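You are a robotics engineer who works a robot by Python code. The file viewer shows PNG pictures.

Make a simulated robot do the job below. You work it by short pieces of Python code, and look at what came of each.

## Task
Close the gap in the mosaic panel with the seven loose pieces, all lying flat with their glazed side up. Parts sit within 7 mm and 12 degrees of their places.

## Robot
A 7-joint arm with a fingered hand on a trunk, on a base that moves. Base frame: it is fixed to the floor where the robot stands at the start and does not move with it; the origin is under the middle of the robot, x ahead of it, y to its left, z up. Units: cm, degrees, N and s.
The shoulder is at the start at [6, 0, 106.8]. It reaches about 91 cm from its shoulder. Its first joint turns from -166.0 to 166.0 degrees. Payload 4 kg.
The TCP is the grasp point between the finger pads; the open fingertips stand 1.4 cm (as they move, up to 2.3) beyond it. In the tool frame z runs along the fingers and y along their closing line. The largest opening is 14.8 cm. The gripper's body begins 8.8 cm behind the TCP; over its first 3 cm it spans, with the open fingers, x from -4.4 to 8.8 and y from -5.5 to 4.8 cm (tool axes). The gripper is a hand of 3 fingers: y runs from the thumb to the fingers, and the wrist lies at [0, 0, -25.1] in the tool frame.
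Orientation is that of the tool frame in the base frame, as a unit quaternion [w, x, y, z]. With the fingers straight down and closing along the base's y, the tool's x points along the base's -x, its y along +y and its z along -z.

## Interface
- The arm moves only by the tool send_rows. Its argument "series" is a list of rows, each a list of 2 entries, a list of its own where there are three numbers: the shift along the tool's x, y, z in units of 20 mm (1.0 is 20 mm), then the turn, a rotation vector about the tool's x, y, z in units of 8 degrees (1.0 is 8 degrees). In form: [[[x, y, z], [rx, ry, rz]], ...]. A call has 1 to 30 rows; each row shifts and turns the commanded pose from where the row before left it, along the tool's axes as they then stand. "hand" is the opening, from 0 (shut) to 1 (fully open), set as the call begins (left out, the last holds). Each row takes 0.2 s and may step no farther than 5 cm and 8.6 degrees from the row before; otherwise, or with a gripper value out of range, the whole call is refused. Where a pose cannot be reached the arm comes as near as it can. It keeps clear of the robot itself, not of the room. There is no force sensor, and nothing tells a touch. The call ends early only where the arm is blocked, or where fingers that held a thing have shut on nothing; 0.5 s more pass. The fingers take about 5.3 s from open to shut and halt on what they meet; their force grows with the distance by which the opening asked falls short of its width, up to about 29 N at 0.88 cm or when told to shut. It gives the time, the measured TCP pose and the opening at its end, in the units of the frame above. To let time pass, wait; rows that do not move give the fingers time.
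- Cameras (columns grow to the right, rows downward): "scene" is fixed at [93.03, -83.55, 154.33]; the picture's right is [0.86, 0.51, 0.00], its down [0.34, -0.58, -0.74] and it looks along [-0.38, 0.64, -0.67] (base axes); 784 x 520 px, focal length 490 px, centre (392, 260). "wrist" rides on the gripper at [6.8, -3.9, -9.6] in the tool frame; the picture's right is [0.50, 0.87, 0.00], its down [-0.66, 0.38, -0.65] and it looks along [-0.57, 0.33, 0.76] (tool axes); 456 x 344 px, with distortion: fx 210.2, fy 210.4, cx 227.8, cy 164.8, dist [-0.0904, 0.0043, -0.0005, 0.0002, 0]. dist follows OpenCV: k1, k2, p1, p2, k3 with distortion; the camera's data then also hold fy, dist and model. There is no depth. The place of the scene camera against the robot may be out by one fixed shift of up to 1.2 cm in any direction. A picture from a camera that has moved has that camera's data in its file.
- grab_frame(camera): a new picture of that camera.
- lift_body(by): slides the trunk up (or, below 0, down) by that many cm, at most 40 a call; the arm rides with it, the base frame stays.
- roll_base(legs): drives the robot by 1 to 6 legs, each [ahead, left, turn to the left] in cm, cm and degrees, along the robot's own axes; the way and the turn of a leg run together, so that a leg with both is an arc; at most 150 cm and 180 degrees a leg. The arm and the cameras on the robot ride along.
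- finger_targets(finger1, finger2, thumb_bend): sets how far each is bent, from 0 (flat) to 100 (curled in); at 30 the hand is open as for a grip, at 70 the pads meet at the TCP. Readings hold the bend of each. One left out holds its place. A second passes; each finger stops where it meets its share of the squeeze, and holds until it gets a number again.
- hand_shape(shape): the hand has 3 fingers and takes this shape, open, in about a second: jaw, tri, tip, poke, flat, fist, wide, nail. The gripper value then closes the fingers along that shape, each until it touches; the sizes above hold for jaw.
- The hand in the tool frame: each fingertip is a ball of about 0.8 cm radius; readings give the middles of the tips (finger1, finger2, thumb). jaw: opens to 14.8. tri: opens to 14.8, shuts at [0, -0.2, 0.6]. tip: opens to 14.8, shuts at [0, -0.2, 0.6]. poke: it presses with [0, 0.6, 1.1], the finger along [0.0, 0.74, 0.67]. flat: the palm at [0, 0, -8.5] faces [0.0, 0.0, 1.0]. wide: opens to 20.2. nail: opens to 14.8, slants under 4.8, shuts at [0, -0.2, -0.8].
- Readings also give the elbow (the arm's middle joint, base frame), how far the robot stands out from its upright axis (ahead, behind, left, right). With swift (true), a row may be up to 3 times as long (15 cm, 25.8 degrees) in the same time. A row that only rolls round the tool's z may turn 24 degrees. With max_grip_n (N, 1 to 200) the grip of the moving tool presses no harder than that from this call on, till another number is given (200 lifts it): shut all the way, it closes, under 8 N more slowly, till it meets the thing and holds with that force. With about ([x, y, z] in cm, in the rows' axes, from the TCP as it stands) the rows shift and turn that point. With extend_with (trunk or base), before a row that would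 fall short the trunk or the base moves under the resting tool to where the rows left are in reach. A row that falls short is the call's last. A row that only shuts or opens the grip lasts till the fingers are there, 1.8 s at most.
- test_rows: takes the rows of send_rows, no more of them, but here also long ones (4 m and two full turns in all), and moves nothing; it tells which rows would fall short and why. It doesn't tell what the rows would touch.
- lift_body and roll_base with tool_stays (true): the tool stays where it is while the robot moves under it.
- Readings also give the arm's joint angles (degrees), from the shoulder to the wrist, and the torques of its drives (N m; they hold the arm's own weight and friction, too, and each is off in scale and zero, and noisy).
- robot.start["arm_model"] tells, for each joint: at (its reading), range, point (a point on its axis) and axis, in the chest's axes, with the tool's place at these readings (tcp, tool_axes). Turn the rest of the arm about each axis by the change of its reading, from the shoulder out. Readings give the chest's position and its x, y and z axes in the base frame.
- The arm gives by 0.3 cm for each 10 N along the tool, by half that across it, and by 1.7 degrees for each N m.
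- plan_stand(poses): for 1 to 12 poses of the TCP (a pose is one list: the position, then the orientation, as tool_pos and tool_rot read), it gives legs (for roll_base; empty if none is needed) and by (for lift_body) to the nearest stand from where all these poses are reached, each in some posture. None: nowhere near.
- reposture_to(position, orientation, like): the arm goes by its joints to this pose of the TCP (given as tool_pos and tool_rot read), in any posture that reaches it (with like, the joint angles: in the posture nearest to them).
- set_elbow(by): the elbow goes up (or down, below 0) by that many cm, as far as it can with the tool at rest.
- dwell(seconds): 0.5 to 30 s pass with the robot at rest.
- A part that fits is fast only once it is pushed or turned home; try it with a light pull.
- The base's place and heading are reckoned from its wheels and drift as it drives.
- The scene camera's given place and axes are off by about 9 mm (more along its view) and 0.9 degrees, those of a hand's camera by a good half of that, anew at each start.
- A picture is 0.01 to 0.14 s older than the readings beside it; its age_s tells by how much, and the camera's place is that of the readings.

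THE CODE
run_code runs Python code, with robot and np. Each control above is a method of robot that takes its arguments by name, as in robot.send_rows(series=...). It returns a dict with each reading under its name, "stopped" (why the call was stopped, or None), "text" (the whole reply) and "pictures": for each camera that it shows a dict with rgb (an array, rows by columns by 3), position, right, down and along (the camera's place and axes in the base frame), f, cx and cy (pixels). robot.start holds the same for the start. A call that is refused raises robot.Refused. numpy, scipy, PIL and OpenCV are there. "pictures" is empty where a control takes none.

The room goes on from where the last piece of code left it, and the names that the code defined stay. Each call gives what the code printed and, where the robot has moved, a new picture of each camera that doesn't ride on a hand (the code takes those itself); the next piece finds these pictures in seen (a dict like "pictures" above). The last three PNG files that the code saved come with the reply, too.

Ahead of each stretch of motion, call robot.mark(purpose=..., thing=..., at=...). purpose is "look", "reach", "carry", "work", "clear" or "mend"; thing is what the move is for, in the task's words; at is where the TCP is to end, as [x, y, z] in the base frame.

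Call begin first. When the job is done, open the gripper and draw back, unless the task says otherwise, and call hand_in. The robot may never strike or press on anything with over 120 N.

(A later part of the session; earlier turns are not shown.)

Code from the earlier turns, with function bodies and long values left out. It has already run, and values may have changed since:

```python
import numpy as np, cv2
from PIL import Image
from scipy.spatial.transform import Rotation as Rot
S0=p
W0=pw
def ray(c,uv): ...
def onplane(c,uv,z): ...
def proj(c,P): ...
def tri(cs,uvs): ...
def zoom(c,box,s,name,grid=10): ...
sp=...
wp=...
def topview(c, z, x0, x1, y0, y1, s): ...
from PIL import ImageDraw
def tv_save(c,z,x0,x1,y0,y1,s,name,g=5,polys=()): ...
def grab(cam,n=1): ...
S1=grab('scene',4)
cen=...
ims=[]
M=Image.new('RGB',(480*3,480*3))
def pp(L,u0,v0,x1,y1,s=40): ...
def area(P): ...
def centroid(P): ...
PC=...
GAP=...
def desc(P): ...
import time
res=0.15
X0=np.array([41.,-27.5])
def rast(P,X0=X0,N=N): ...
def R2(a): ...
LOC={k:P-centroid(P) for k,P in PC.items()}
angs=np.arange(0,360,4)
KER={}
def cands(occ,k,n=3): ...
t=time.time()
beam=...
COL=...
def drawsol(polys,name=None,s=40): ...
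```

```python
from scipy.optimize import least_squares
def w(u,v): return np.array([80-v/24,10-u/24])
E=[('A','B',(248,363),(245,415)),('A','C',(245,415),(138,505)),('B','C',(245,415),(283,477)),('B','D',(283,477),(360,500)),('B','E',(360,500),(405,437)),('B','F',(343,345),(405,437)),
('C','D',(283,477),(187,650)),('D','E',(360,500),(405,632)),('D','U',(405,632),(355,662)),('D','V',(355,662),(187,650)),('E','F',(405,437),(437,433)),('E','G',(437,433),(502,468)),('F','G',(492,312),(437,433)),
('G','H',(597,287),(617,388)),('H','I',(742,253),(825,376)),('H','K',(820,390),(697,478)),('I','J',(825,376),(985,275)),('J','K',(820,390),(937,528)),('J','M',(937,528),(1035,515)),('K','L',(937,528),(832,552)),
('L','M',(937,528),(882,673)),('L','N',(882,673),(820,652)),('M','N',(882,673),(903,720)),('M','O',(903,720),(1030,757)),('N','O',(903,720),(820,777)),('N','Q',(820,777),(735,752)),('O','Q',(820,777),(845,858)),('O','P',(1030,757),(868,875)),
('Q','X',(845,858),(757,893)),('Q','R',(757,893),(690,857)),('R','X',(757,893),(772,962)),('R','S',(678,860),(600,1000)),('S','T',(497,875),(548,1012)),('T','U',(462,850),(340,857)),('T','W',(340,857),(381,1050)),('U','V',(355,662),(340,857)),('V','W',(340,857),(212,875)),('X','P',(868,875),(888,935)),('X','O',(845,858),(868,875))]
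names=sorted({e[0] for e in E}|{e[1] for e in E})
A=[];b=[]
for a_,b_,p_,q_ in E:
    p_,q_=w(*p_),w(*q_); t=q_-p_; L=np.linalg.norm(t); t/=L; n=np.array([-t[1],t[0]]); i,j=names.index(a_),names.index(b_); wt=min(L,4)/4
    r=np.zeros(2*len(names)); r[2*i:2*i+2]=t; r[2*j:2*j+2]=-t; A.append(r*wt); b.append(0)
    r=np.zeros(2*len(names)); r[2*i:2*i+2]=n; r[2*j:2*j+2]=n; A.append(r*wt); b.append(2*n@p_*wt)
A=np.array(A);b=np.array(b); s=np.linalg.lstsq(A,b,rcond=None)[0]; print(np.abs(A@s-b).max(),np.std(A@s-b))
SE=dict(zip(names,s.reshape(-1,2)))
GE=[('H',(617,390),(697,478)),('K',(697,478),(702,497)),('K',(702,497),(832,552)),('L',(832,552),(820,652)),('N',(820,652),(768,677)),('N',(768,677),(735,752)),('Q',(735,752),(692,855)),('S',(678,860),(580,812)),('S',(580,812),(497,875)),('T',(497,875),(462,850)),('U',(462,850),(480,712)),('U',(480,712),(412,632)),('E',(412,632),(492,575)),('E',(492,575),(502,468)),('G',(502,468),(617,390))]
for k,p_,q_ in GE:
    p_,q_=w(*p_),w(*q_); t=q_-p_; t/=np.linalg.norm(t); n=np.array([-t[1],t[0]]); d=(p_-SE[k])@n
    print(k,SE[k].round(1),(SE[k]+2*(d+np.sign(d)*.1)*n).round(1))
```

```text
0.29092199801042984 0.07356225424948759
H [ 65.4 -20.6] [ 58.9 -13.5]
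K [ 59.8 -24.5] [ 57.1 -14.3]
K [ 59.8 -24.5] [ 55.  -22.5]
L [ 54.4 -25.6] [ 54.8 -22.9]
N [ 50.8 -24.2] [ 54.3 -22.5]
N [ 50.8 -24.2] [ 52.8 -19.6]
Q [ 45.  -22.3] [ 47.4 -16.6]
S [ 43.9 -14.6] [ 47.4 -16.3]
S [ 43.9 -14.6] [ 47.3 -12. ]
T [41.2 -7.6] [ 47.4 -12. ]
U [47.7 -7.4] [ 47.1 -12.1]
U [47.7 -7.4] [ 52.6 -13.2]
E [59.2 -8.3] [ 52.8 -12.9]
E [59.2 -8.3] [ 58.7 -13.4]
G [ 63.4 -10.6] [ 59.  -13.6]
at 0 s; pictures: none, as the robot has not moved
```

```python
def clip(P,n,d):
    out=[]
    for i in range(len(P)):
        a,b=P[i],P[(i+1)%len(P)]; fa,fb=a@n-d,b@n-d
        if fa<=0: out.append(a)
        if fa*fb<0: out.append(a+(b-a)*fa/(fa-fb))
    return np.array(out)
def cell(s,others,inset=0):
    P=s+np.array([[-15,-15],[15,-15],[15,15],[-15,15.]])
    for o in others:
        v=o-s; L=np.linalg.norm(v)
        if L<1e-6 or L>22: continue
        n=v/L; P=clip(P,n,(s+o)/2@n-inset)
    return P
TH=np.radians(np.arange(0,360,2)); DIRS=np.c_[np.cos(TH),np.sin(TH)]
def sup(P): return (P@DIRS.T).max(0)
Bm=np.c_[DIRS,np.ones(len(TH))]; Bp=np.linalg.pinv(Bm)
def match(L,C):
    hL,hC=sup(L),sup(C); D=np.array([hC-np.roll(hL,i) for i in range(len(TH))])
    co=D@Bp.T; r=np.sqrt(((D-co@Bm.T)**2).mean(1)); i=r.argmin()
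    return r[i],2*i,co[i]
from scipy.optimize import linear_sum_assignment
six=np.array([(58.9,-13.5),(54.7,-22.6),(52.8,-19.6),(47.4,-16.5),(47.3,-12),(52.7,-13)])
best=[]
for x in np.arange(49,59,.5):
  for y in np.arange(-22,-12,.5):
    G=np.vstack([six,[x,y]]); al=np.vstack([G,list(SE.values())])
    if np.linalg.norm(six-[x,y],axis=1).min()<1.5: continue
    Cs=[cell(g,al) for g in G]
    Mx=np.array([[ (lambda m:m[0]**2+.3*(m[2][2]-.2)**2)(match(LOC[k],C)) for C in Cs] for k in LOC])
    r,c=linear_sum_assignment(Mx); best.append((Mx[r,c].sum(),x,y,c))
best.sort(key=lambda t:t[0]); print(best[:6])
_,x,y,c=best[0]; G=np.vstack([six,[x,y]]); al=np.vstack([G,list(SE.values())]); Cs=[cell(g,al) for g in G]
sol={};GS={}
for k,j in zip(LOC,c):
    m=match(LOC[k],Cs[j]); print(k,G[j],np.round(m[0],2),m[1],m[2].round(2)); sol[k]=LOC[k]@R2(m[1]).T+m[2][:2]; GS[k]=G[j]
im=drawsol(sol); d=ImageDraw.Draw(im)
for C in Cs: d.polygon([((-5-a[1])*40,(66-a[0])*40) for a in C],outline=(255,0,255))
im.save('a.png')
```

```text
[(np.float64(0.1209878345033632), np.float64(54.0), np.float64(-16.0), array([4, 0, 5, 1, 6, 3, 2])), (np.float64(0.14515914809493277), np.float64(54.0), np.float64(-15.5), array([4, 0, 5, 1, 6, 3, 2])), (np.float64(0.18444257539326267), np.float64(53.5), np.float64(-16.0), array([4, 0, 5, 1, 6, 3, 2])), (np.float64(0.1902992796042009), np.float64(54.0), np.float64(-16.5), array([4, 0, 5, 1, 6, 3, 2])), (np.float64(0.2103217295820161), np.float64(53.5), np.float64(-16.5), array([4, 0, 5, 1, 6, 3, 2])), (np.float64(0.21588207464191633), np.float64(53.5), np.float64(-15.5), array([4, 0, 5, 1, 6, 3, 2]))]
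green [ 47.3 -12. ] 0.12 230 [ 47.33 -11.68   0.37]
white [ 58.9 -13.5] 0.14 346 [ 59.35 -14.55  -0.08]
yellow [ 52.7 -13. ] 0.07 180 [ 52.79 -11.75   0.12]
black [ 54.7 -22.6] 0.06 60 [ 55.7  -21.9    0.14]
blue [ 54. -16.] 0.08 228 [ 54.65 -16.27   0.09]
red [ 47.4 -16.5] 0.06 352 [ 47.77 -17.05   0.16]
teal [ 52.8 -19.6] 0.14 72 [ 5.223e+01 -1.951e+01  3.000e-02]
at 0 s; pictures: a.png
```

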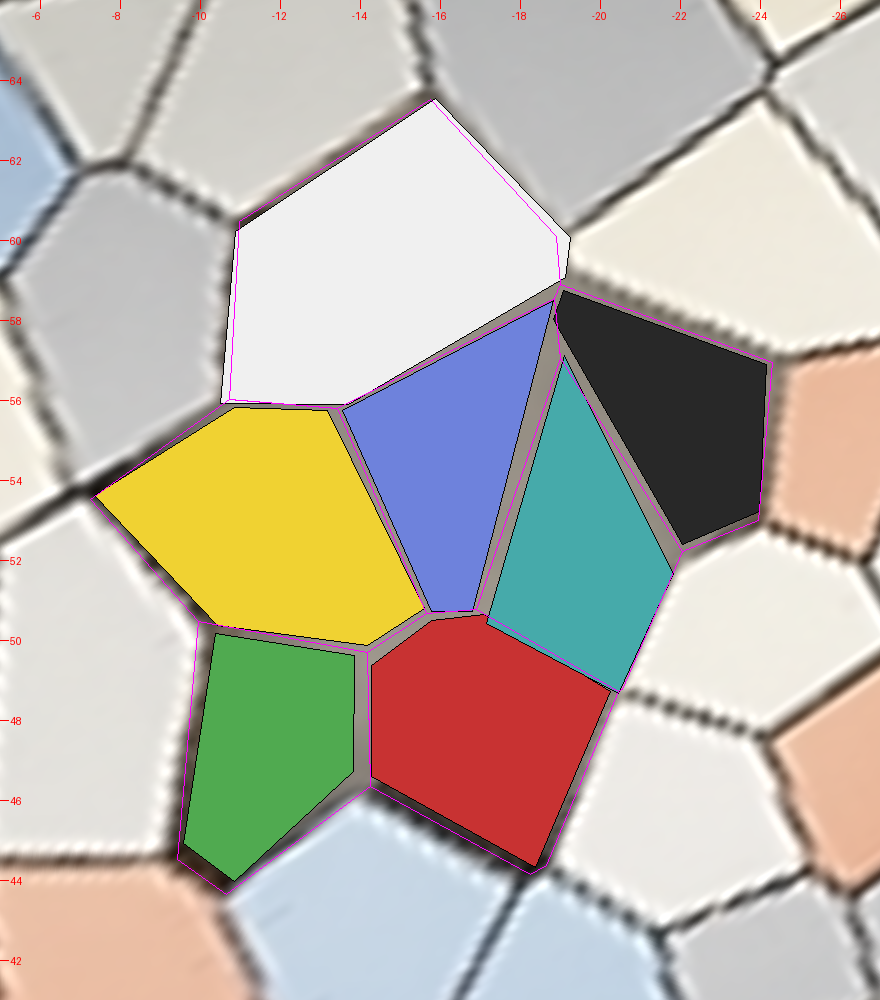

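```python
def quat(yaw):
    # yaw about base z, from the start orientation
    q=(Rot.from_euler('z',yaw,degrees=True)*Rot.from_quat([0,1,0,0])).as_quat(); return [q[3],q[0],q[1],q[2]]
def Rq(q): return Rot.from_quat([q[1],q[2],q[3],q[0]])
for grp in (['green','yellow','white'],['green','yellow','white','black'],['red','teal','blue'],list(cen)):
    poses=[[cen[k][0],cen[k][1],87.7]+quat(-60) for k in grp]+[[53,-16,91]+quat(-60)]
    r=robot.plan_stand(poses=poses); print(grp,r['text'])
ims=[]
for c,s in((S1,2),(W0,2)):
    im=Image.fromarray(c['rgb']).resize((c['rgb'].shape[1]*s,c['rgb'].shape[0]*s),Image.BICUBIC); d=ImageDraw.Draw(im)
    for (cx,R,z,col) in [(6,7,88,(255,0,0)),(6,16,85,(0,255,0)),(0,28,15,(255,255,0))]:
        P=np.c_[cx+R*DIRS[:,0],R*DIRS[:,1],np.full(len(DIRS),z)]; u=(proj(c,P)+.5)*s
        for a in u: d.ellipse([a[0]-1,a[1]-1,a[0]+1,a[1]+1],fill=col)
    ims.append(im)
ims[0].save('a.png');ims[1].save('b.png')
print(onplane(W0,[(143,37),(291,80),(88,23)],0))
print(onplane(S1,[(168,445),(388,128),(611,164)],85.6))
```

```text
['green', 'yellow', 'white'] legs: [[7.5, 0.0, 0.0]]
by: -10.0
['green', 'yellow', 'white', 'black'] legs: [[7.5, 0.0, 0.0], [0.0, 0.0, 15.0]]
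by: 0.0
['red', 'teal', 'blue'] legs: [[30.0, -30.0, 0.0]]
by: -20.0
['green', 'white', 'yellow', 'black', 'blue', 'red', 'teal'] legs: [[37.5, -15.0, 0.0], [0.0, 0.0, 30.0]]
by: -20.0
[[ 5.30601905e+01 -5.82048873e+01 -1.42108547e-14]
 [ 3.26345561e+01  2.32012163e+01  0.00000000e+00]
 [ 5.95896293e+01 -8.66262019e+01 -1.42108547e-14]]
[[ 46.84842466 -70.18437761  85.6       ]
 [ 24.26039429  30.84957234  85.6       ]
 [ 85.64669682  43.60392899  85.6       ]]
at 0 s; pictures: scene, a.png, b.png
```

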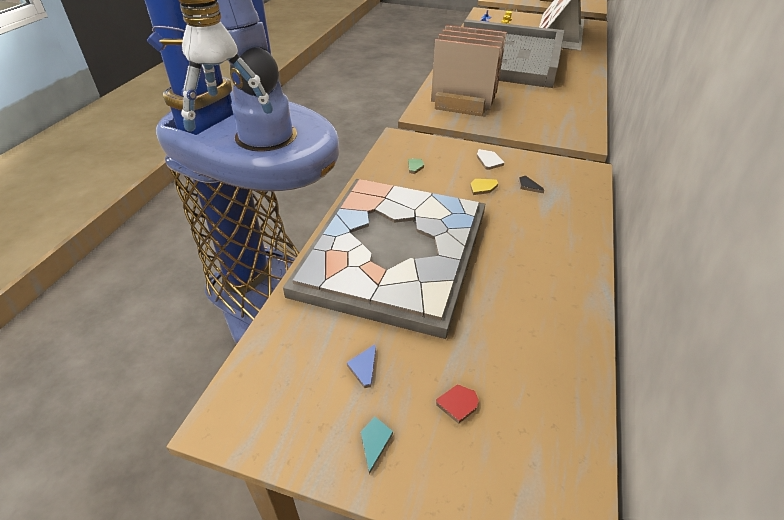

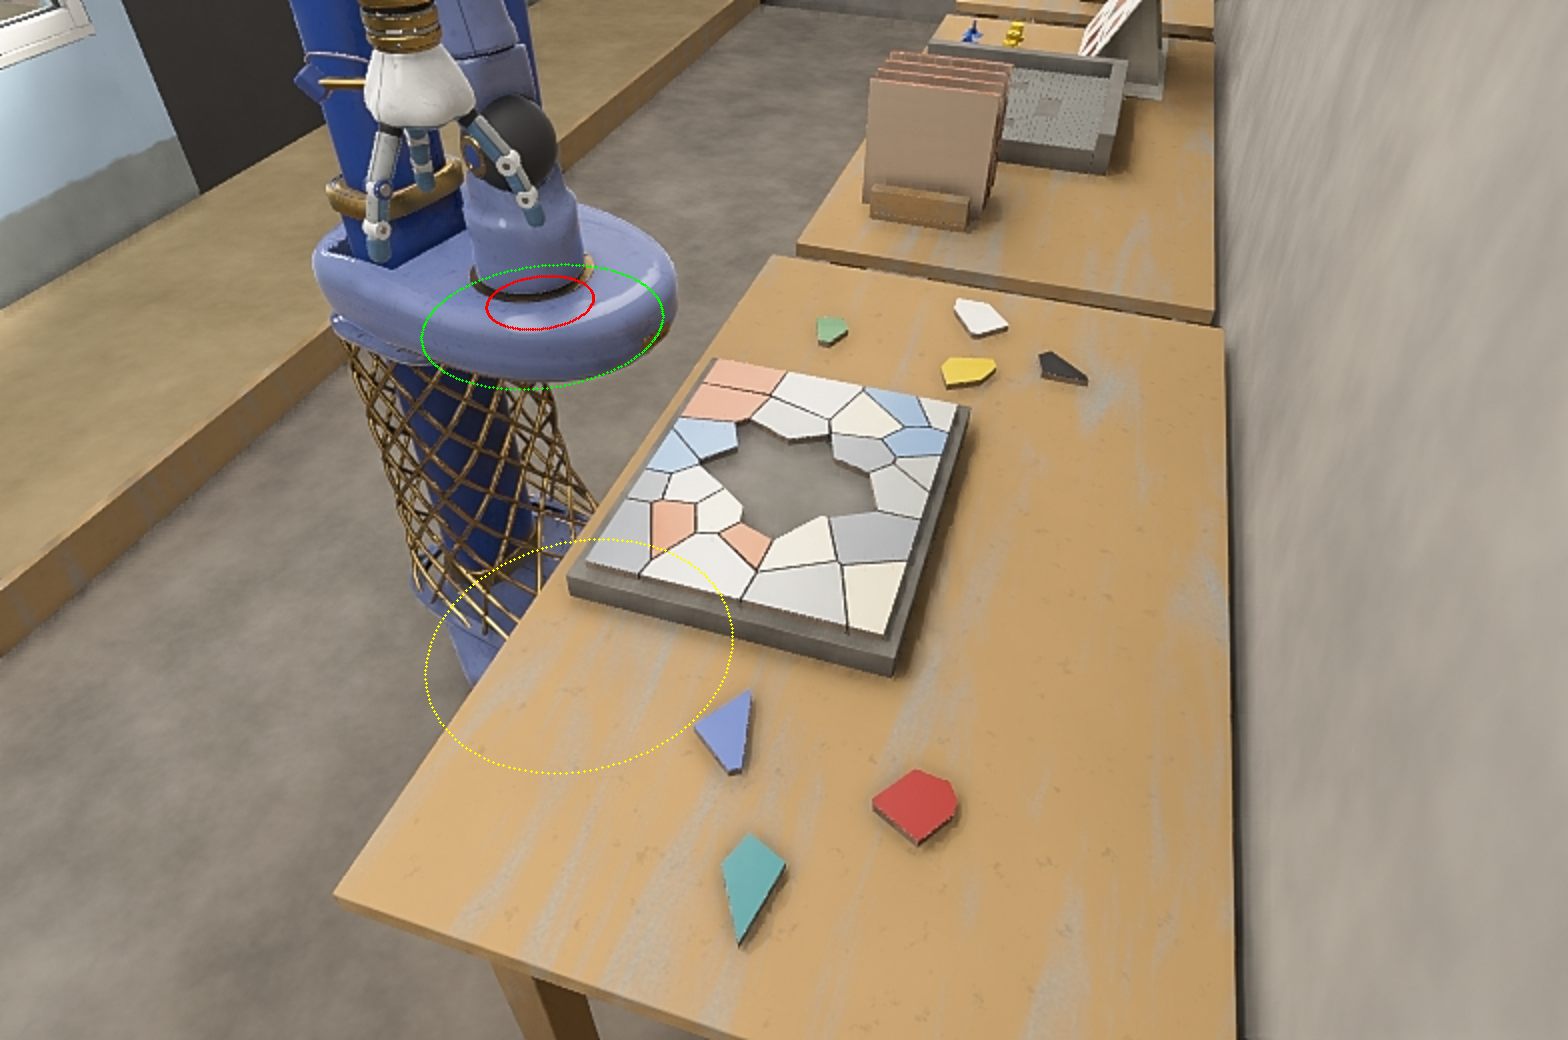

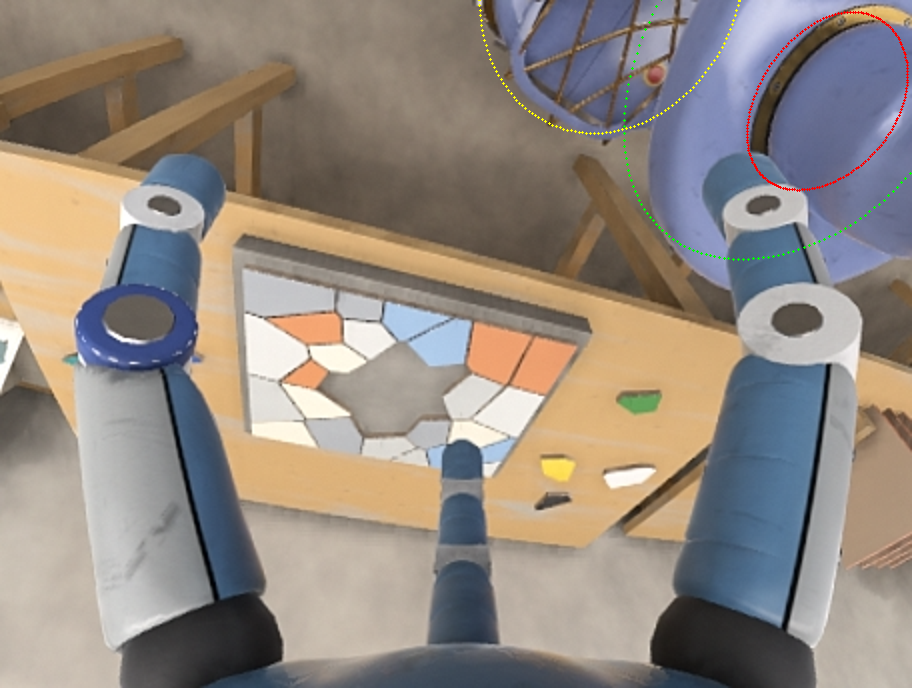

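```python
def adj(c,p):
    # p: shift (cam axes, cm), rotvec (cam axes, deg)
    M=np.c_[c['right'],c['down'],c['along']]; M=Rot.from_matrix(M).as_matrix()
    M2=M@Rot.from_rotvec(np.radians(p[3:6])).as_matrix()
    o=dict(c); o['position']=c['position']+M@p[:3]; o['right'],o['down'],o['along']=M2.T
    return o
# piece corners seen in both
sq=np.array([(787,90),(1045,222),(735,522),(755,388),(88,190),(1192,372),(1435,485)])/10-.5+[400,140]
wq=np.array([(1370,776),(1232,836),(1021,748),(1128,760),(1384,555),(1115,870),(1007,897)])/6-.5+[100,105]
def f(x):
    s,wc=adj(S1,x[:6]),adj(W0,x[6:12])
    r=(proj(wc,onplane(s,sp,x[12]))-wp).ravel()/.4
    r2=(proj(wc,onplane(s,sq,x[12]-2.6))-wq).ravel()/1.5
    return np.r_[r,r2,x[:3]/.7,x[3:6]/.55,x[6:9]/.3,x[9:12]/.3]
o=least_squares(f,np.r_[np.zeros(12),89],loss='soft_l1'); print(o.x.round(2),o.fun.round(1))
xs0=o.x; Sa=adj(S1,o.x[:6]); Wa=adj(W0,o.x[6:12]); zt=o.x[12]
for k,P in PC.items():
    Q=onplane(Sa,proj(S1,np.c_[P,np.full(len(P),86.4)]),zt-2.6)[:,:2]; print(k,centroid(Q).round(1))
T=onplane(Sa,[(168,445),(388,128)],zt-3.4); print(T)
print('shelf',onplane(Sa,np.array([(676,285),(668,330),(645,360),(600,379)])/2,86).round(1))
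print('shelf w',onplane(Wa,np.array([(650,170),(680,245),(720,283),(850,275),(890,250)])/2,86.5).round(1))
FD=np.array([150,30,270.])  # finger directions in base at yaw 0: finger1, finger2, thumb
def contacts(P,c,yaw,rb=.8):
    e=np.roll(P,-1,0)-P; L=np.linalg.norm(e,axis=1); t=e/L[:,None]; n=np.c_[t[:,1],-t[:,0]]
    h=((P-c)*n).sum(1)+rb; out=[]
    for a in np.radians(FD+yaw):
        d=np.array([np.cos(a),np.sin(a)]); dn=n@d
        r=np.where(dn>1e-3,h/np.maximum(dn,1e-3),99); i=r.argmin(); s=(c+d*r[i]-P[i])@t[i]
        out.append((r[i],np.degrees(np.arctan2(d@t[i],dn[i])),min(s,L[i]-s),i))
    return np.array(out)
def bestgrasp(P,n=3,yaws=np.arange(0,120,2)):
    c0=centroid(P); R=[]
    for yaw in yaws:
        for dx in np.arange(-1.2,1.21,.15):
            for dy in np.arange(-1.2,1.21,.15):
                o=contacts(P,c0+[dx,dy],yaw)
                cost=np.abs(o[:,1]).max()+30*max(0,.9-o[:,2].min())+5*np.ptp(o[:,0])+3*np.hypot(dx,dy)
                R.append((cost,yaw,np.array([dx,dy]),o))
    R.sort(key=lambda t:t[0]); keep=[]
    for r in R:
        if all(set(r[3][:,3])!=set(q[3][:,3]) for q in keep): keep.append(r)
        if len(keep)>=n: break
    return keep
for k in PC:
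    for g in bestgrasp(PC[k],2): print(k,round(g[0],1),g[1],g[2].round(2),g[3].T.round(1).tolist())
```

```text
[ 6.800e-01  3.000e-01  6.800e-01 -5.600e-01  2.500e-01 -9.900e-01
 -3.000e-02 -0.000e+00 -1.500e-01  4.000e-02 -2.700e-01  1.000e-01
  8.789e+01] [ 0.6  0.3  0.3  0.5  0.3  0.5 -0.3 -1.5 -1.4 -0.2 -2.5 -0.7  0.1  0.3
  3.9 -0.5  1.2 -1.7  0.2  1.3 -0.7  0.1 -0.2  0.5 -0.3  0.2 -0.6  0.6
 -0.9  0.3 -1.1  0.7 -1.1 -0.9  0.9  0.6  1.   0.4  1.  -1.   0.5 -1.8
 -0.1 -0.  -0.5  0.1 -0.9  0.3]
green [42.5 15.5]
white [57.7 28.8]
yellow [61.4 16.2]
black [70.8 23.1]
blue [ 65.6 -43.8]
red [ 82.1 -41.5]
teal [ 74.2 -53.8]
[[ 48.72764802 -70.06895361  84.49366306]
 [ 25.89397016  29.40356146  84.49366306]]
shelf [[ 20.1  12.6  86. ]
 [ 25.9   2.8  86. ]
 [ 27.6  -4.3  86. ]
 [ 25.5 -10.4  86. ]]
shelf w [[18.2 -8.1 86.5]
 [21.9 -0.1 86.5]
 [22.8  7.3 86.5]
 [14.  19.8 86.5]
 [ 9.5 20.9 86.5]]
green 18.1 76 [-0.15  0.45] [[2.7, 3.0, 2.9], [14.9, -15.0, -6.9], [2.5, 0.9, 1.1], [0.0, 4.0, 2.0]]
green 42.1 46 [ 0.6  -0.15] [[3.0, 3.2, 2.6], [-15.1, 36.3, -36.9], [2.2, 0.9, 1.2], [0.0, 3.0, 2.0]]
white 21.4 66 [-0.6 -0. ] [[3.0, 4.4, 5.2], [-8.2, -3.0, 8.0], [1.6, 0.9, 1.7], [2.0, 0.0, 4.0]]
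white 30.9 46 [ 0.6  -0.45] [[4.0, 4.0, 4.0], [-28.2, 28.3, -12.0], [1.3, 1.5, 1.9], [2.0, 5.0, 4.0]]
yellow 18.9 74 [-0.    0.45] [[4.2, 3.1, 3.5], [11.8, -12.1, -8.4], [1.3, 2.7, 0.9], [1.0, 5.0, 3.0]]
yellow 30.3 22 [ 0.3 -0. ] [[4.1, 4.6, 3.4], [-6.2, 19.0, -21.4], [0.9, 0.8, 1.9], [0.0, 4.0, 2.0]]
black 26.2 34 [-0.3 -0.3] [[2.8, 2.7, 2.7], [-23.3, 4.1, 24.1], [1.4, 2.6, 2.5], [0.0, 3.0, 1.0]]
black 34.9 10 [0.3  1.05] [[3.7, 1.3, 3.7], [16.7, -19.9, 0.1], [0.9, 3.1, 2.2], [4.0, 3.0, 1.0]]
blue 19.1 112 [-0.45 -0.  ] [[2.8, 2.7, 2.7], [16.1, -17.6, -5.4], [2.4, 2.6, 3.6], [0.0, 3.0, 2.0]]
blue 61.2 28 [1.2 0.3] [[4.3, 1.3, 4.3], [18.4, 30.6, -15.0], [1.3, 4.0, 0.5], [3.0, 2.0, 1.0]]
red 24.7 116 [ 0.45 -0.3 ] [[3.3, 3.8, 3.3], [11.1, -13.1, 12.0], [1.0, 1.1, 0.7], [1.0, 0.0, 3.0]]
red 29.6 0 [-0.9  0.9] [[2.0, 3.9, 4.2], [-9.1, -15.0, 15.1], [1.0, 0.9, 2.2], [0.0, 4.0, 1.0]]
teal 25.6 70 [-0.15  0.45] [[2.8, 3.3, 2.9], [-4.5, 20.0, -21.8], [0.9, 1.2, 3.0], [1.0, 3.0, 2.0]]
teal 38.2 110 [-0.45  0.15] [[3.0, 3.2, 3.1], [35.5, -33.5, 18.2], [2.8, 1.0, 1.2], [1.0, 0.0, 2.0]]
at 0 s; pictures: none, as the robot has not moved
```

```python
W1=adj(grab('wrist',4),xs0[6:12])
zoom(W1,(220,0,456,180),6,'a.png')
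a=tv_save(W1,0,-20,60,-45,45,8,None,g=10); b=tv_save(W1,15,-20,60,-45,45,8,None,g=10); c=tv_save(W1,85,-10,45,-30,30,12,None,g=5); d=tv_save(Sa,85,-10,45,-30,30,12,None,g=5)
M=Image.new('RGB',(1440,1300)); M.paste(a,(0,0)); M.paste(b,(720,0)); M.paste(c,(0,640)); M.paste(d,(720,640)); M.save('b.png')
```

```text
at 0 s; pictures: a.png, b.png
```

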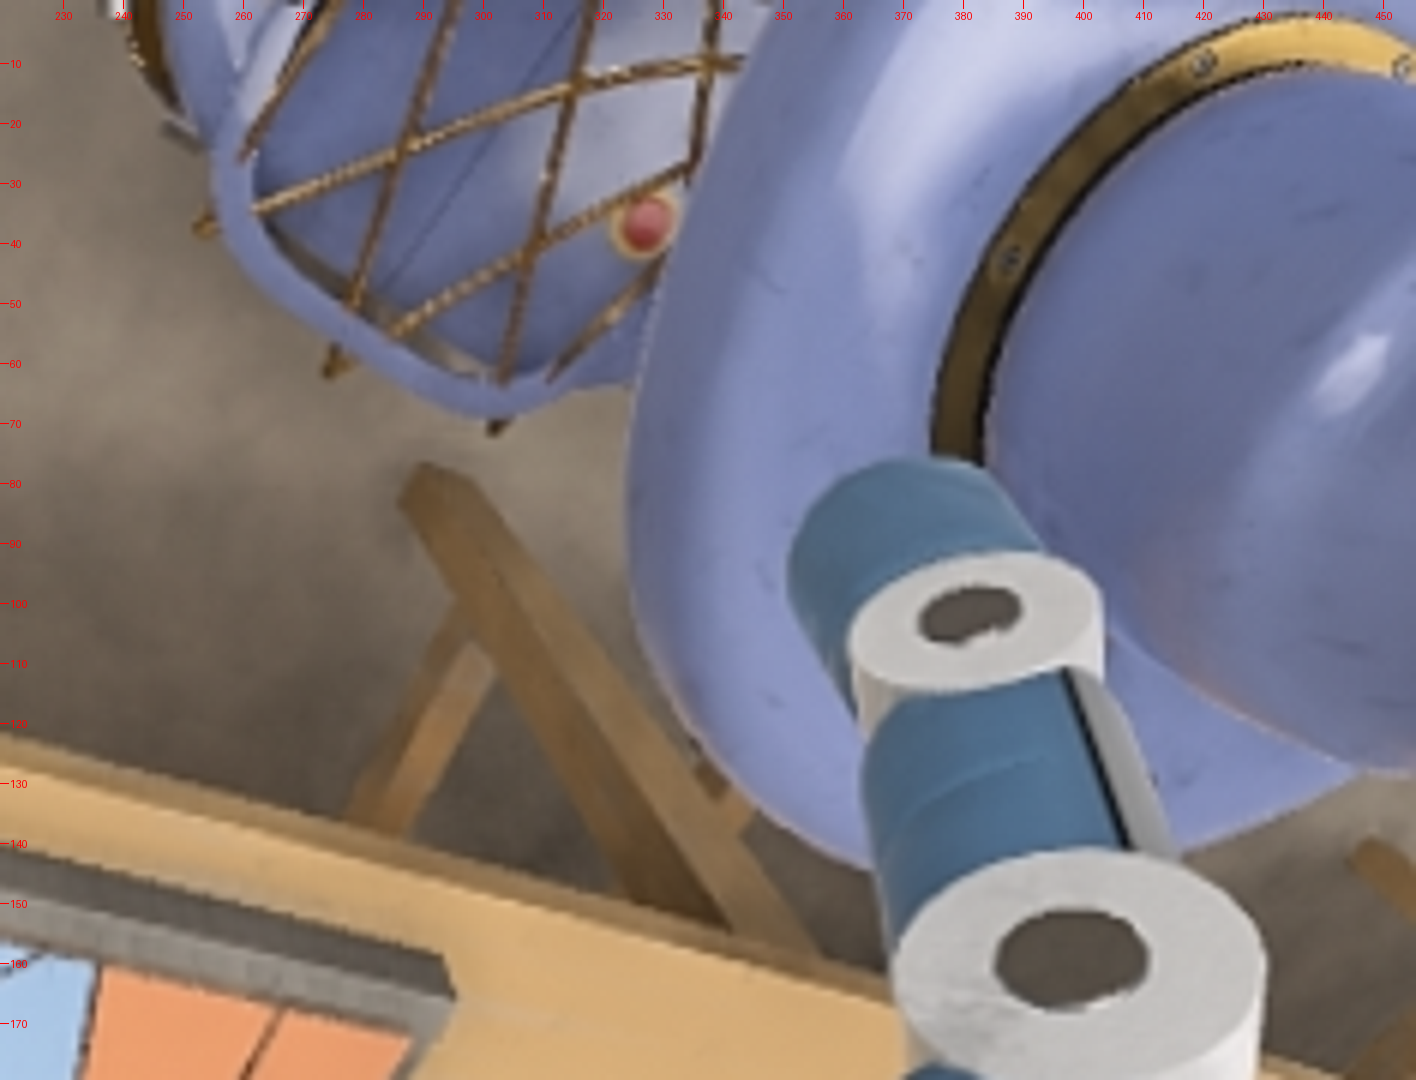

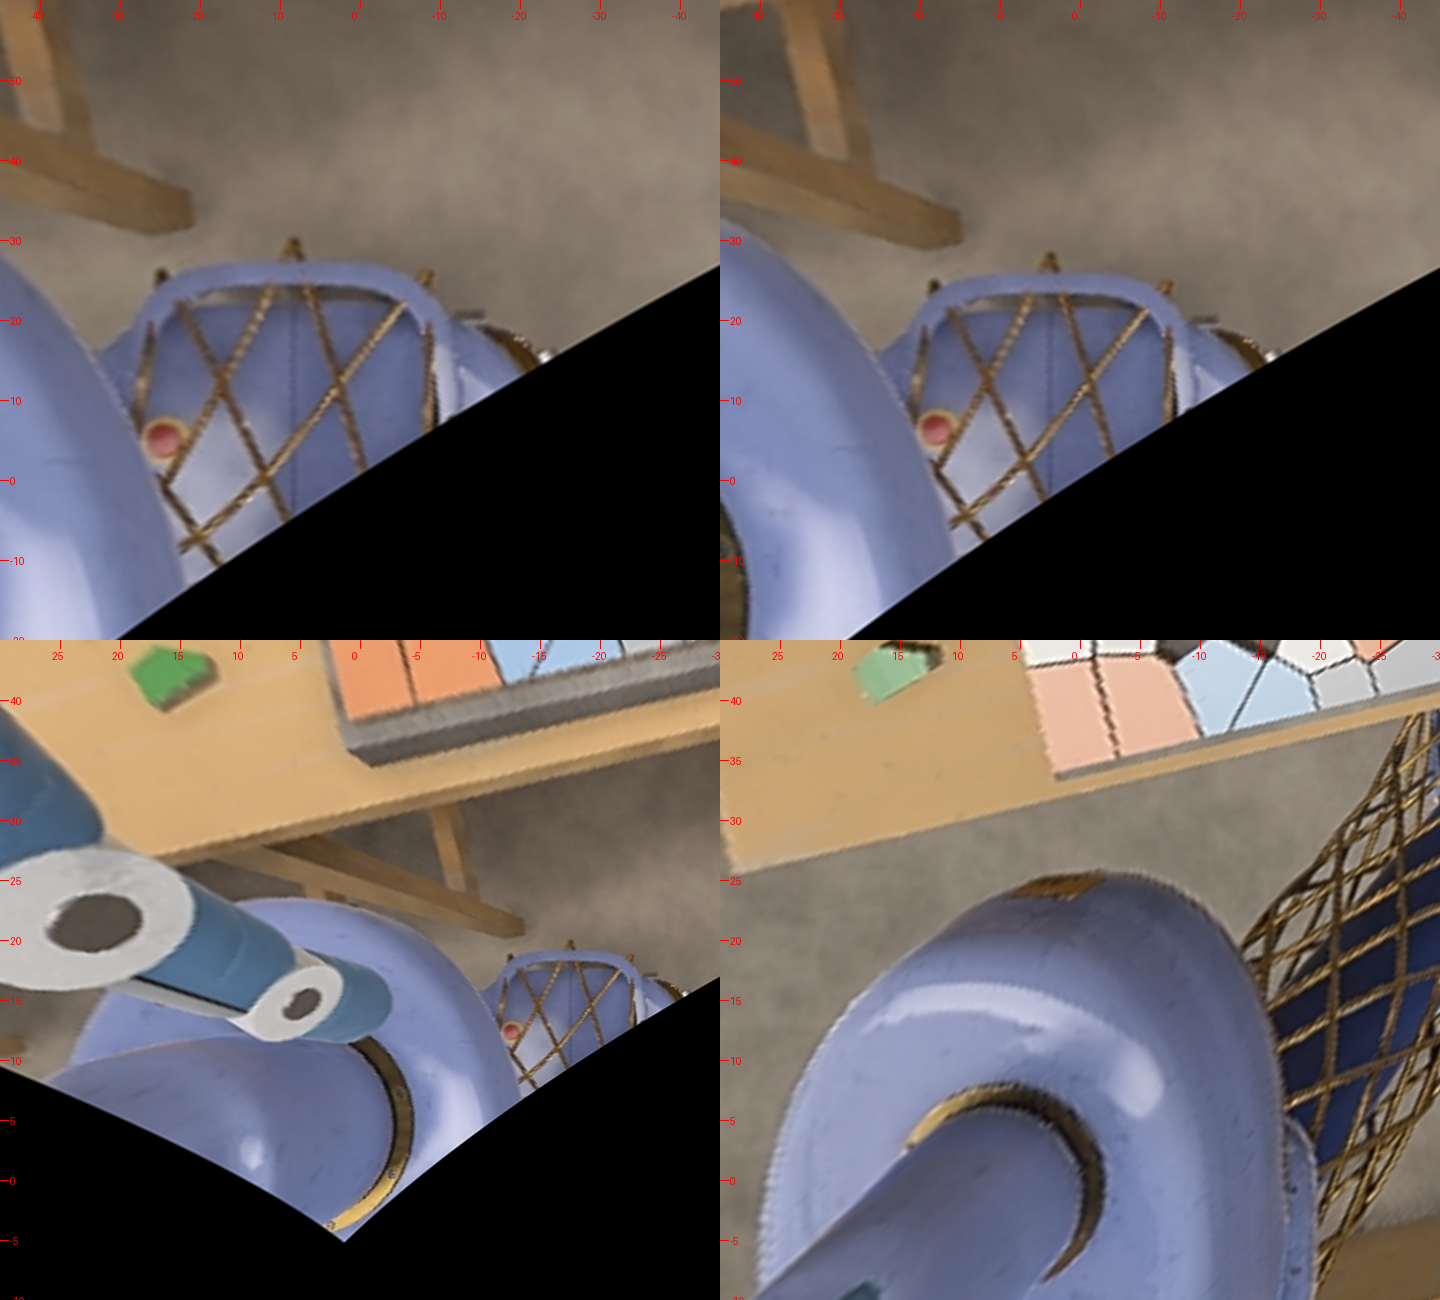

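```python
robot.mark(purpose='reach',thing='white loose piece',at=[57.7,28.8,86.5])
r=robot.roll_base(legs=[[4,4,0]])
print(r['text'])
LAST=r
def yaw_of(q):
    M=Rq(q).as_matrix(); return np.degrees(np.arctan2(-M[0,1],M[1,1]))
def Ryaw(y): return Rq(quat(y))
CMD={'p':np.array(r['tool_pos'],float),'R':Rq(r['tool_rot']),'yaw':yaw_of(r['tool_rot'])}
def rows_for(pts,cmd=None):
    cmd=cmd or CMD; p,R=cmd['p'].copy(),cmd['R']; rows=[]
    for q in pts:
        Rn=Ryaw(q[3]); d=R.inv().apply(np.array(q[:3])-p); rv=np.degrees((R.inv()*Rn).as_rotvec())
        rows.append([(d/2).round(5).tolist(),(rv/8).round(5).tolist()]); p,R=np.array(q[:3],float),Rn
    return rows
print(robot.test_rows(series=rows_for([[57.7,28.8,92,-54],[57.7,28.8,86.5,-54],[59.5,-14.5,93,-68],[70.8,23.1,91,-86],[70.8,23.1,86.5,-86],[56,-22,93,-26],[42.5,15.5,87,-44],[47,-12,91,-174]]))['text'])
```

```text
time_s: 1.4
tool_pos: [26.28, -20.89, 112.37]
tool_rot: [0.0, 0.0, 1.0, 0.0]
width: 14.79
shape: jaw
bend: [30.0, 30.0, 30.0]
fingertips: [[7.09, 4.14, 0.61], [-7.11, 4.09, 0.62], [0.0, -8.15, 0.59]]
joint angles: [11.0, -14.3, -37.5, 112.6, -8.8, 79.0, -135.9]
joint torques: [-0.41, -2.12, 1.17, -6.28, 0.1, -0.03, 0.0]
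elbow: [3.95, 2.52, 139.96]
trunk travel left (down, up): [-50.3, 8.7]
robot x, y, heading: [3.84, 4.16, -0.2]
stands out: [30.6, 32.1, 32.1, 33.9]
chest position: [3.84, 3.89, 106.8]
chest axes: [[1.0, -0.0003, 0.0002], [0.0003, 1.0, 0.0001], [-0.0002, -0.0001, 1.0]]
every row is in reach
fingertips at the last pose, as now bent (base frame): [[54.5, -15.3, 90.5], [40.4, -16.8, 90.5], [46.1, -3.8, 90.5]]
at 1 s; pictures: scene
```

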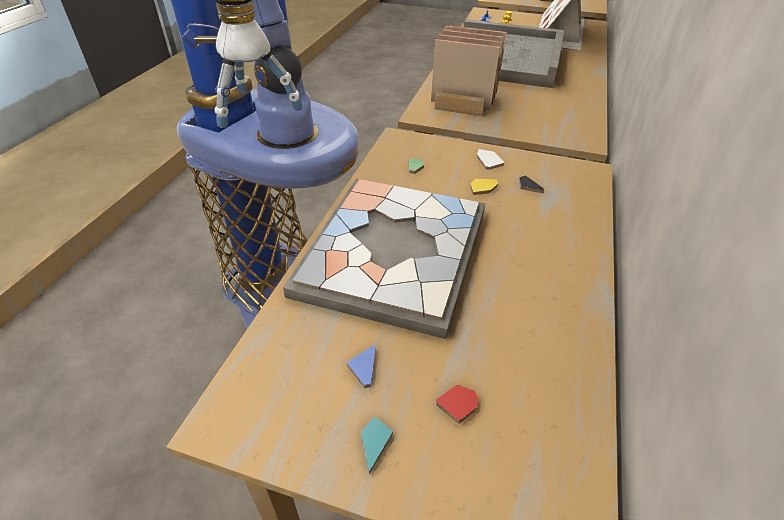

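```python
from math import comb
SHOTS=[]
def shot(tag,n=3):
    rs=[robot.grab_frame(camera='wrist') for _ in range(n)]
    cs=[r['pictures']['wrist'] for r in rs]
    c=dict(cs[-1]); c['rgb']=np.mean([k['rgb'].astype(float) for k in cs],0).round().astype(np.uint8)
    c['tag']=tag; c['read']={k:v for k,v in LAST.items() if k not in('pictures','text')}; c['cmd']=np.r_[CMD['p'],CMD['yaw']]
    SHOTS.append(c); return c
def bez(ctrl,n=400):
    ctrl=np.array(ctrl,float); m=len(ctrl)-1; t=np.linspace(0,1,n)[:,None]
    return sum(comb(m,i)*t**i*(1-t)**(m-i)*ctrl[i] for i in range(m+1))
def timed(C,vmax=4.2,wmax=8.2,ramp=2.5,nmin=1):
    d=np.diff(C,axis=0); cost=np.maximum(np.linalg.norm(d[:,:3],axis=1)/vmax,np.abs(d[:,3])/wmax)+1e-9
    s=np.r_[0,np.cumsum(cost)]; T=s[-1]; n=max(nmin,1)
    while True:
        i=np.arange(n)+.5; v=np.minimum(1,np.minimum(i+.25,n-i+.25)/ramp)
        if v.sum()>=T: break
        n+=1
    ss=np.cumsum(v)/v.sum()*T
    return np.c_[[np.interp(ss,s,C[:,j]) for j in range(4)]].T
def cur(): return np.r_[CMD['p'],CMD['yaw']]
def brief(r):
    print('t',r['time_s'],'pos',r['tool_pos'],'yaw %.2f'%yaw_of(r['tool_rot']),'tilt',np.degrees(Rq(r['tool_rot']).as_matrix()[:2,2]).round(2),'cmd',cur().round(2),'w',r['width'],'stopped',r['stopped'])
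    print('  bend',r['bend'],'tips',r['fingertips']); print('  q',r['joint angles'],'tau',r['joint torques'],'chest',r['chest position'])
def send(pts,**kw):
    global LAST
    pts=list(pts)
    while pts:
        part,pts=pts[:30],pts[30:]
        r=robot.send_rows(series=rows_for(part),**kw); LAST=r
        q=part[-1]; CMD['p']=np.array(q[:3],float); CMD['yaw']=float(q[3]); CMD['R']=Ryaw(q[3])
        if r['stopped']: print('STOPPED',r['text']); break
    brief(r); return r
def go(*ctrl,vmax=4.2,wmax=8.2,nmin=1,**kw):
    return send(timed(bez([cur()]+[np.array(c,float) for c in ctrl]),vmax,wmax,nmin=nmin),**kw)
shot('start')
r=go([36,-15,108,-18],[43,-5,103.5,-35],hand=0.85)
print(r['text'])
c=shot('pass1'); zoom(c,(0,0,456,344),3,'a.png',grid=20)
```

```text
t 3.5 pos [43.07, -5.15, 103.61] yaw -35.02 tilt [0.1  0.33] cmd [ 43.   -5.  103.5 -35. ] w 12.37 stopped None
  bend [36.0, 36.0, 37.0] tips [[6.09, 3.57, 0.59], [-6.2, 3.62, 0.6], [0.06, -7.08, 0.55]]
  q [0.1, 0.5, -15.3, 117.0, 0.4, 62.5, -70.5] tau [-0.16, -6.84, -0.12, -6.05, -0.06, 0.08, 0.09] chest [3.83, 3.89, 106.8]
time_s: 3.5
tool_pos: [43.07, -5.15, 103.61]
tool_rot: [0.0, 0.301, 0.954, 0.003]
width: 12.37
shape: jaw
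bend: [36.0, 36.0, 37.0]
fingertips: [[6.09, 3.57, 0.59], [-6.2, 3.62, 0.6], [0.06, -7.08, 0.55]]
joint angles: [0.1, 0.5, -15.3, 117.0, 0.4, 62.5, -70.5]
joint torques: [-0.16, -6.84, -0.12, -6.05, -0.06, 0.08, 0.09]
elbow: [13.75, 2.94, 140.29]
joints allow a turn about the tool's z of: [240.0, -100.0]
trunk travel left (down, up): [-50.3, 8.7]
robot x, y, heading: [3.82, 4.14, -0.2]
stands out: [47.7, 32.1, 32.1, 29.6]
chest position: [3.83, 3.89, 106.8]
chest axes: [[1.0, -0.0002, 0.0], [0.0002, 1.0, 0.0], [0.0, 0.0, 1.0]]
at 3 s; pictures: scene, a.png
```

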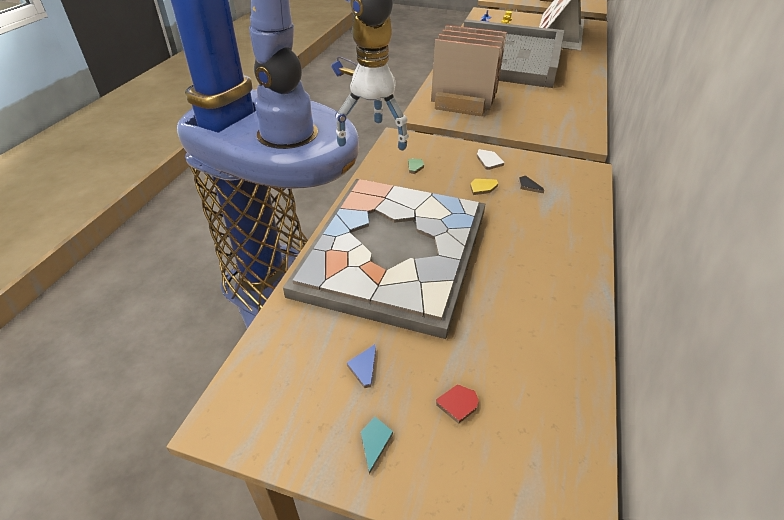

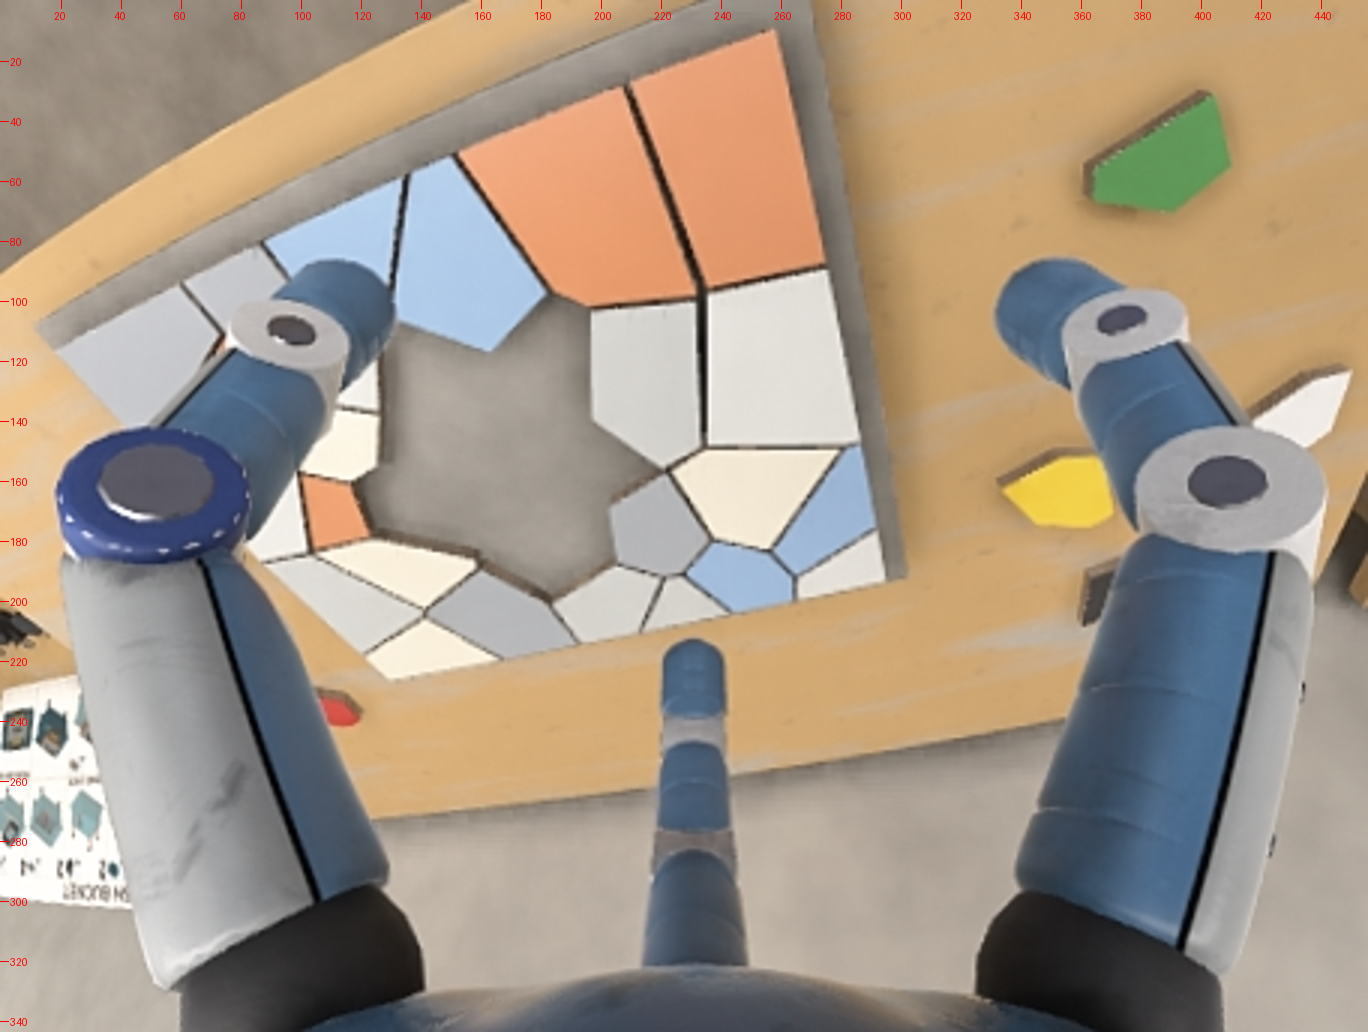

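```python
r=go([49,7,100,-46],[54,20,96.5,-54],hand=0.75)
c=shot('pass2'); zoom(c,(0,0,456,344),3,'a.png',grid=20)
for c in [W0]+SHOTS: print(c['position'],c['right'],c['down'],c['along'])
```

```text
t 5.8 pos [53.86, 20.03, 96.59] yaw -54.16 tilt [0. 0.] cmd [ 54.   20.   96.5 -54. ] w 11.02 stopped None
  bend [40.0, 40.0, 41.0] tips [[5.48, 3.13, 0.6], [-5.53, 3.2, 0.59], [0.0, -6.32, 0.59]]
  q [-22.2, 25.1, -2.6, 97.1, 1.3, 57.9, -16.6] tau [0.02, -13.78, 0.13, -5.52, 0.15, -0.02, 0.01] chest [3.84, 3.89, 106.8]
[ 15.63 -28.72 121.92] [-4.999e-01  8.662e-01 -8.000e-04] [0.6547 0.3784 0.6544] [ 0.567   0.3266 -0.7562]
[ 19.47 -24.89 121.9 ] [-5.012e-01  8.653e-01  3.000e-04] [0.6547 0.3789 0.654 ] [ 0.5659  0.3281 -0.7565]
[ 35.41  -4.46 113.17] [0.0876 0.9962 0.0039] [ 0.7536 -0.0688  0.6537] [ 0.6515 -0.0543 -0.7567]
[ 46.78  23.3  106.13] [ 0.41    0.9122 -0.001 ] [ 0.6904 -0.3096  0.6539] [ 0.5961 -0.2687 -0.7566]
at 6 s; pictures: scene, a.png
```

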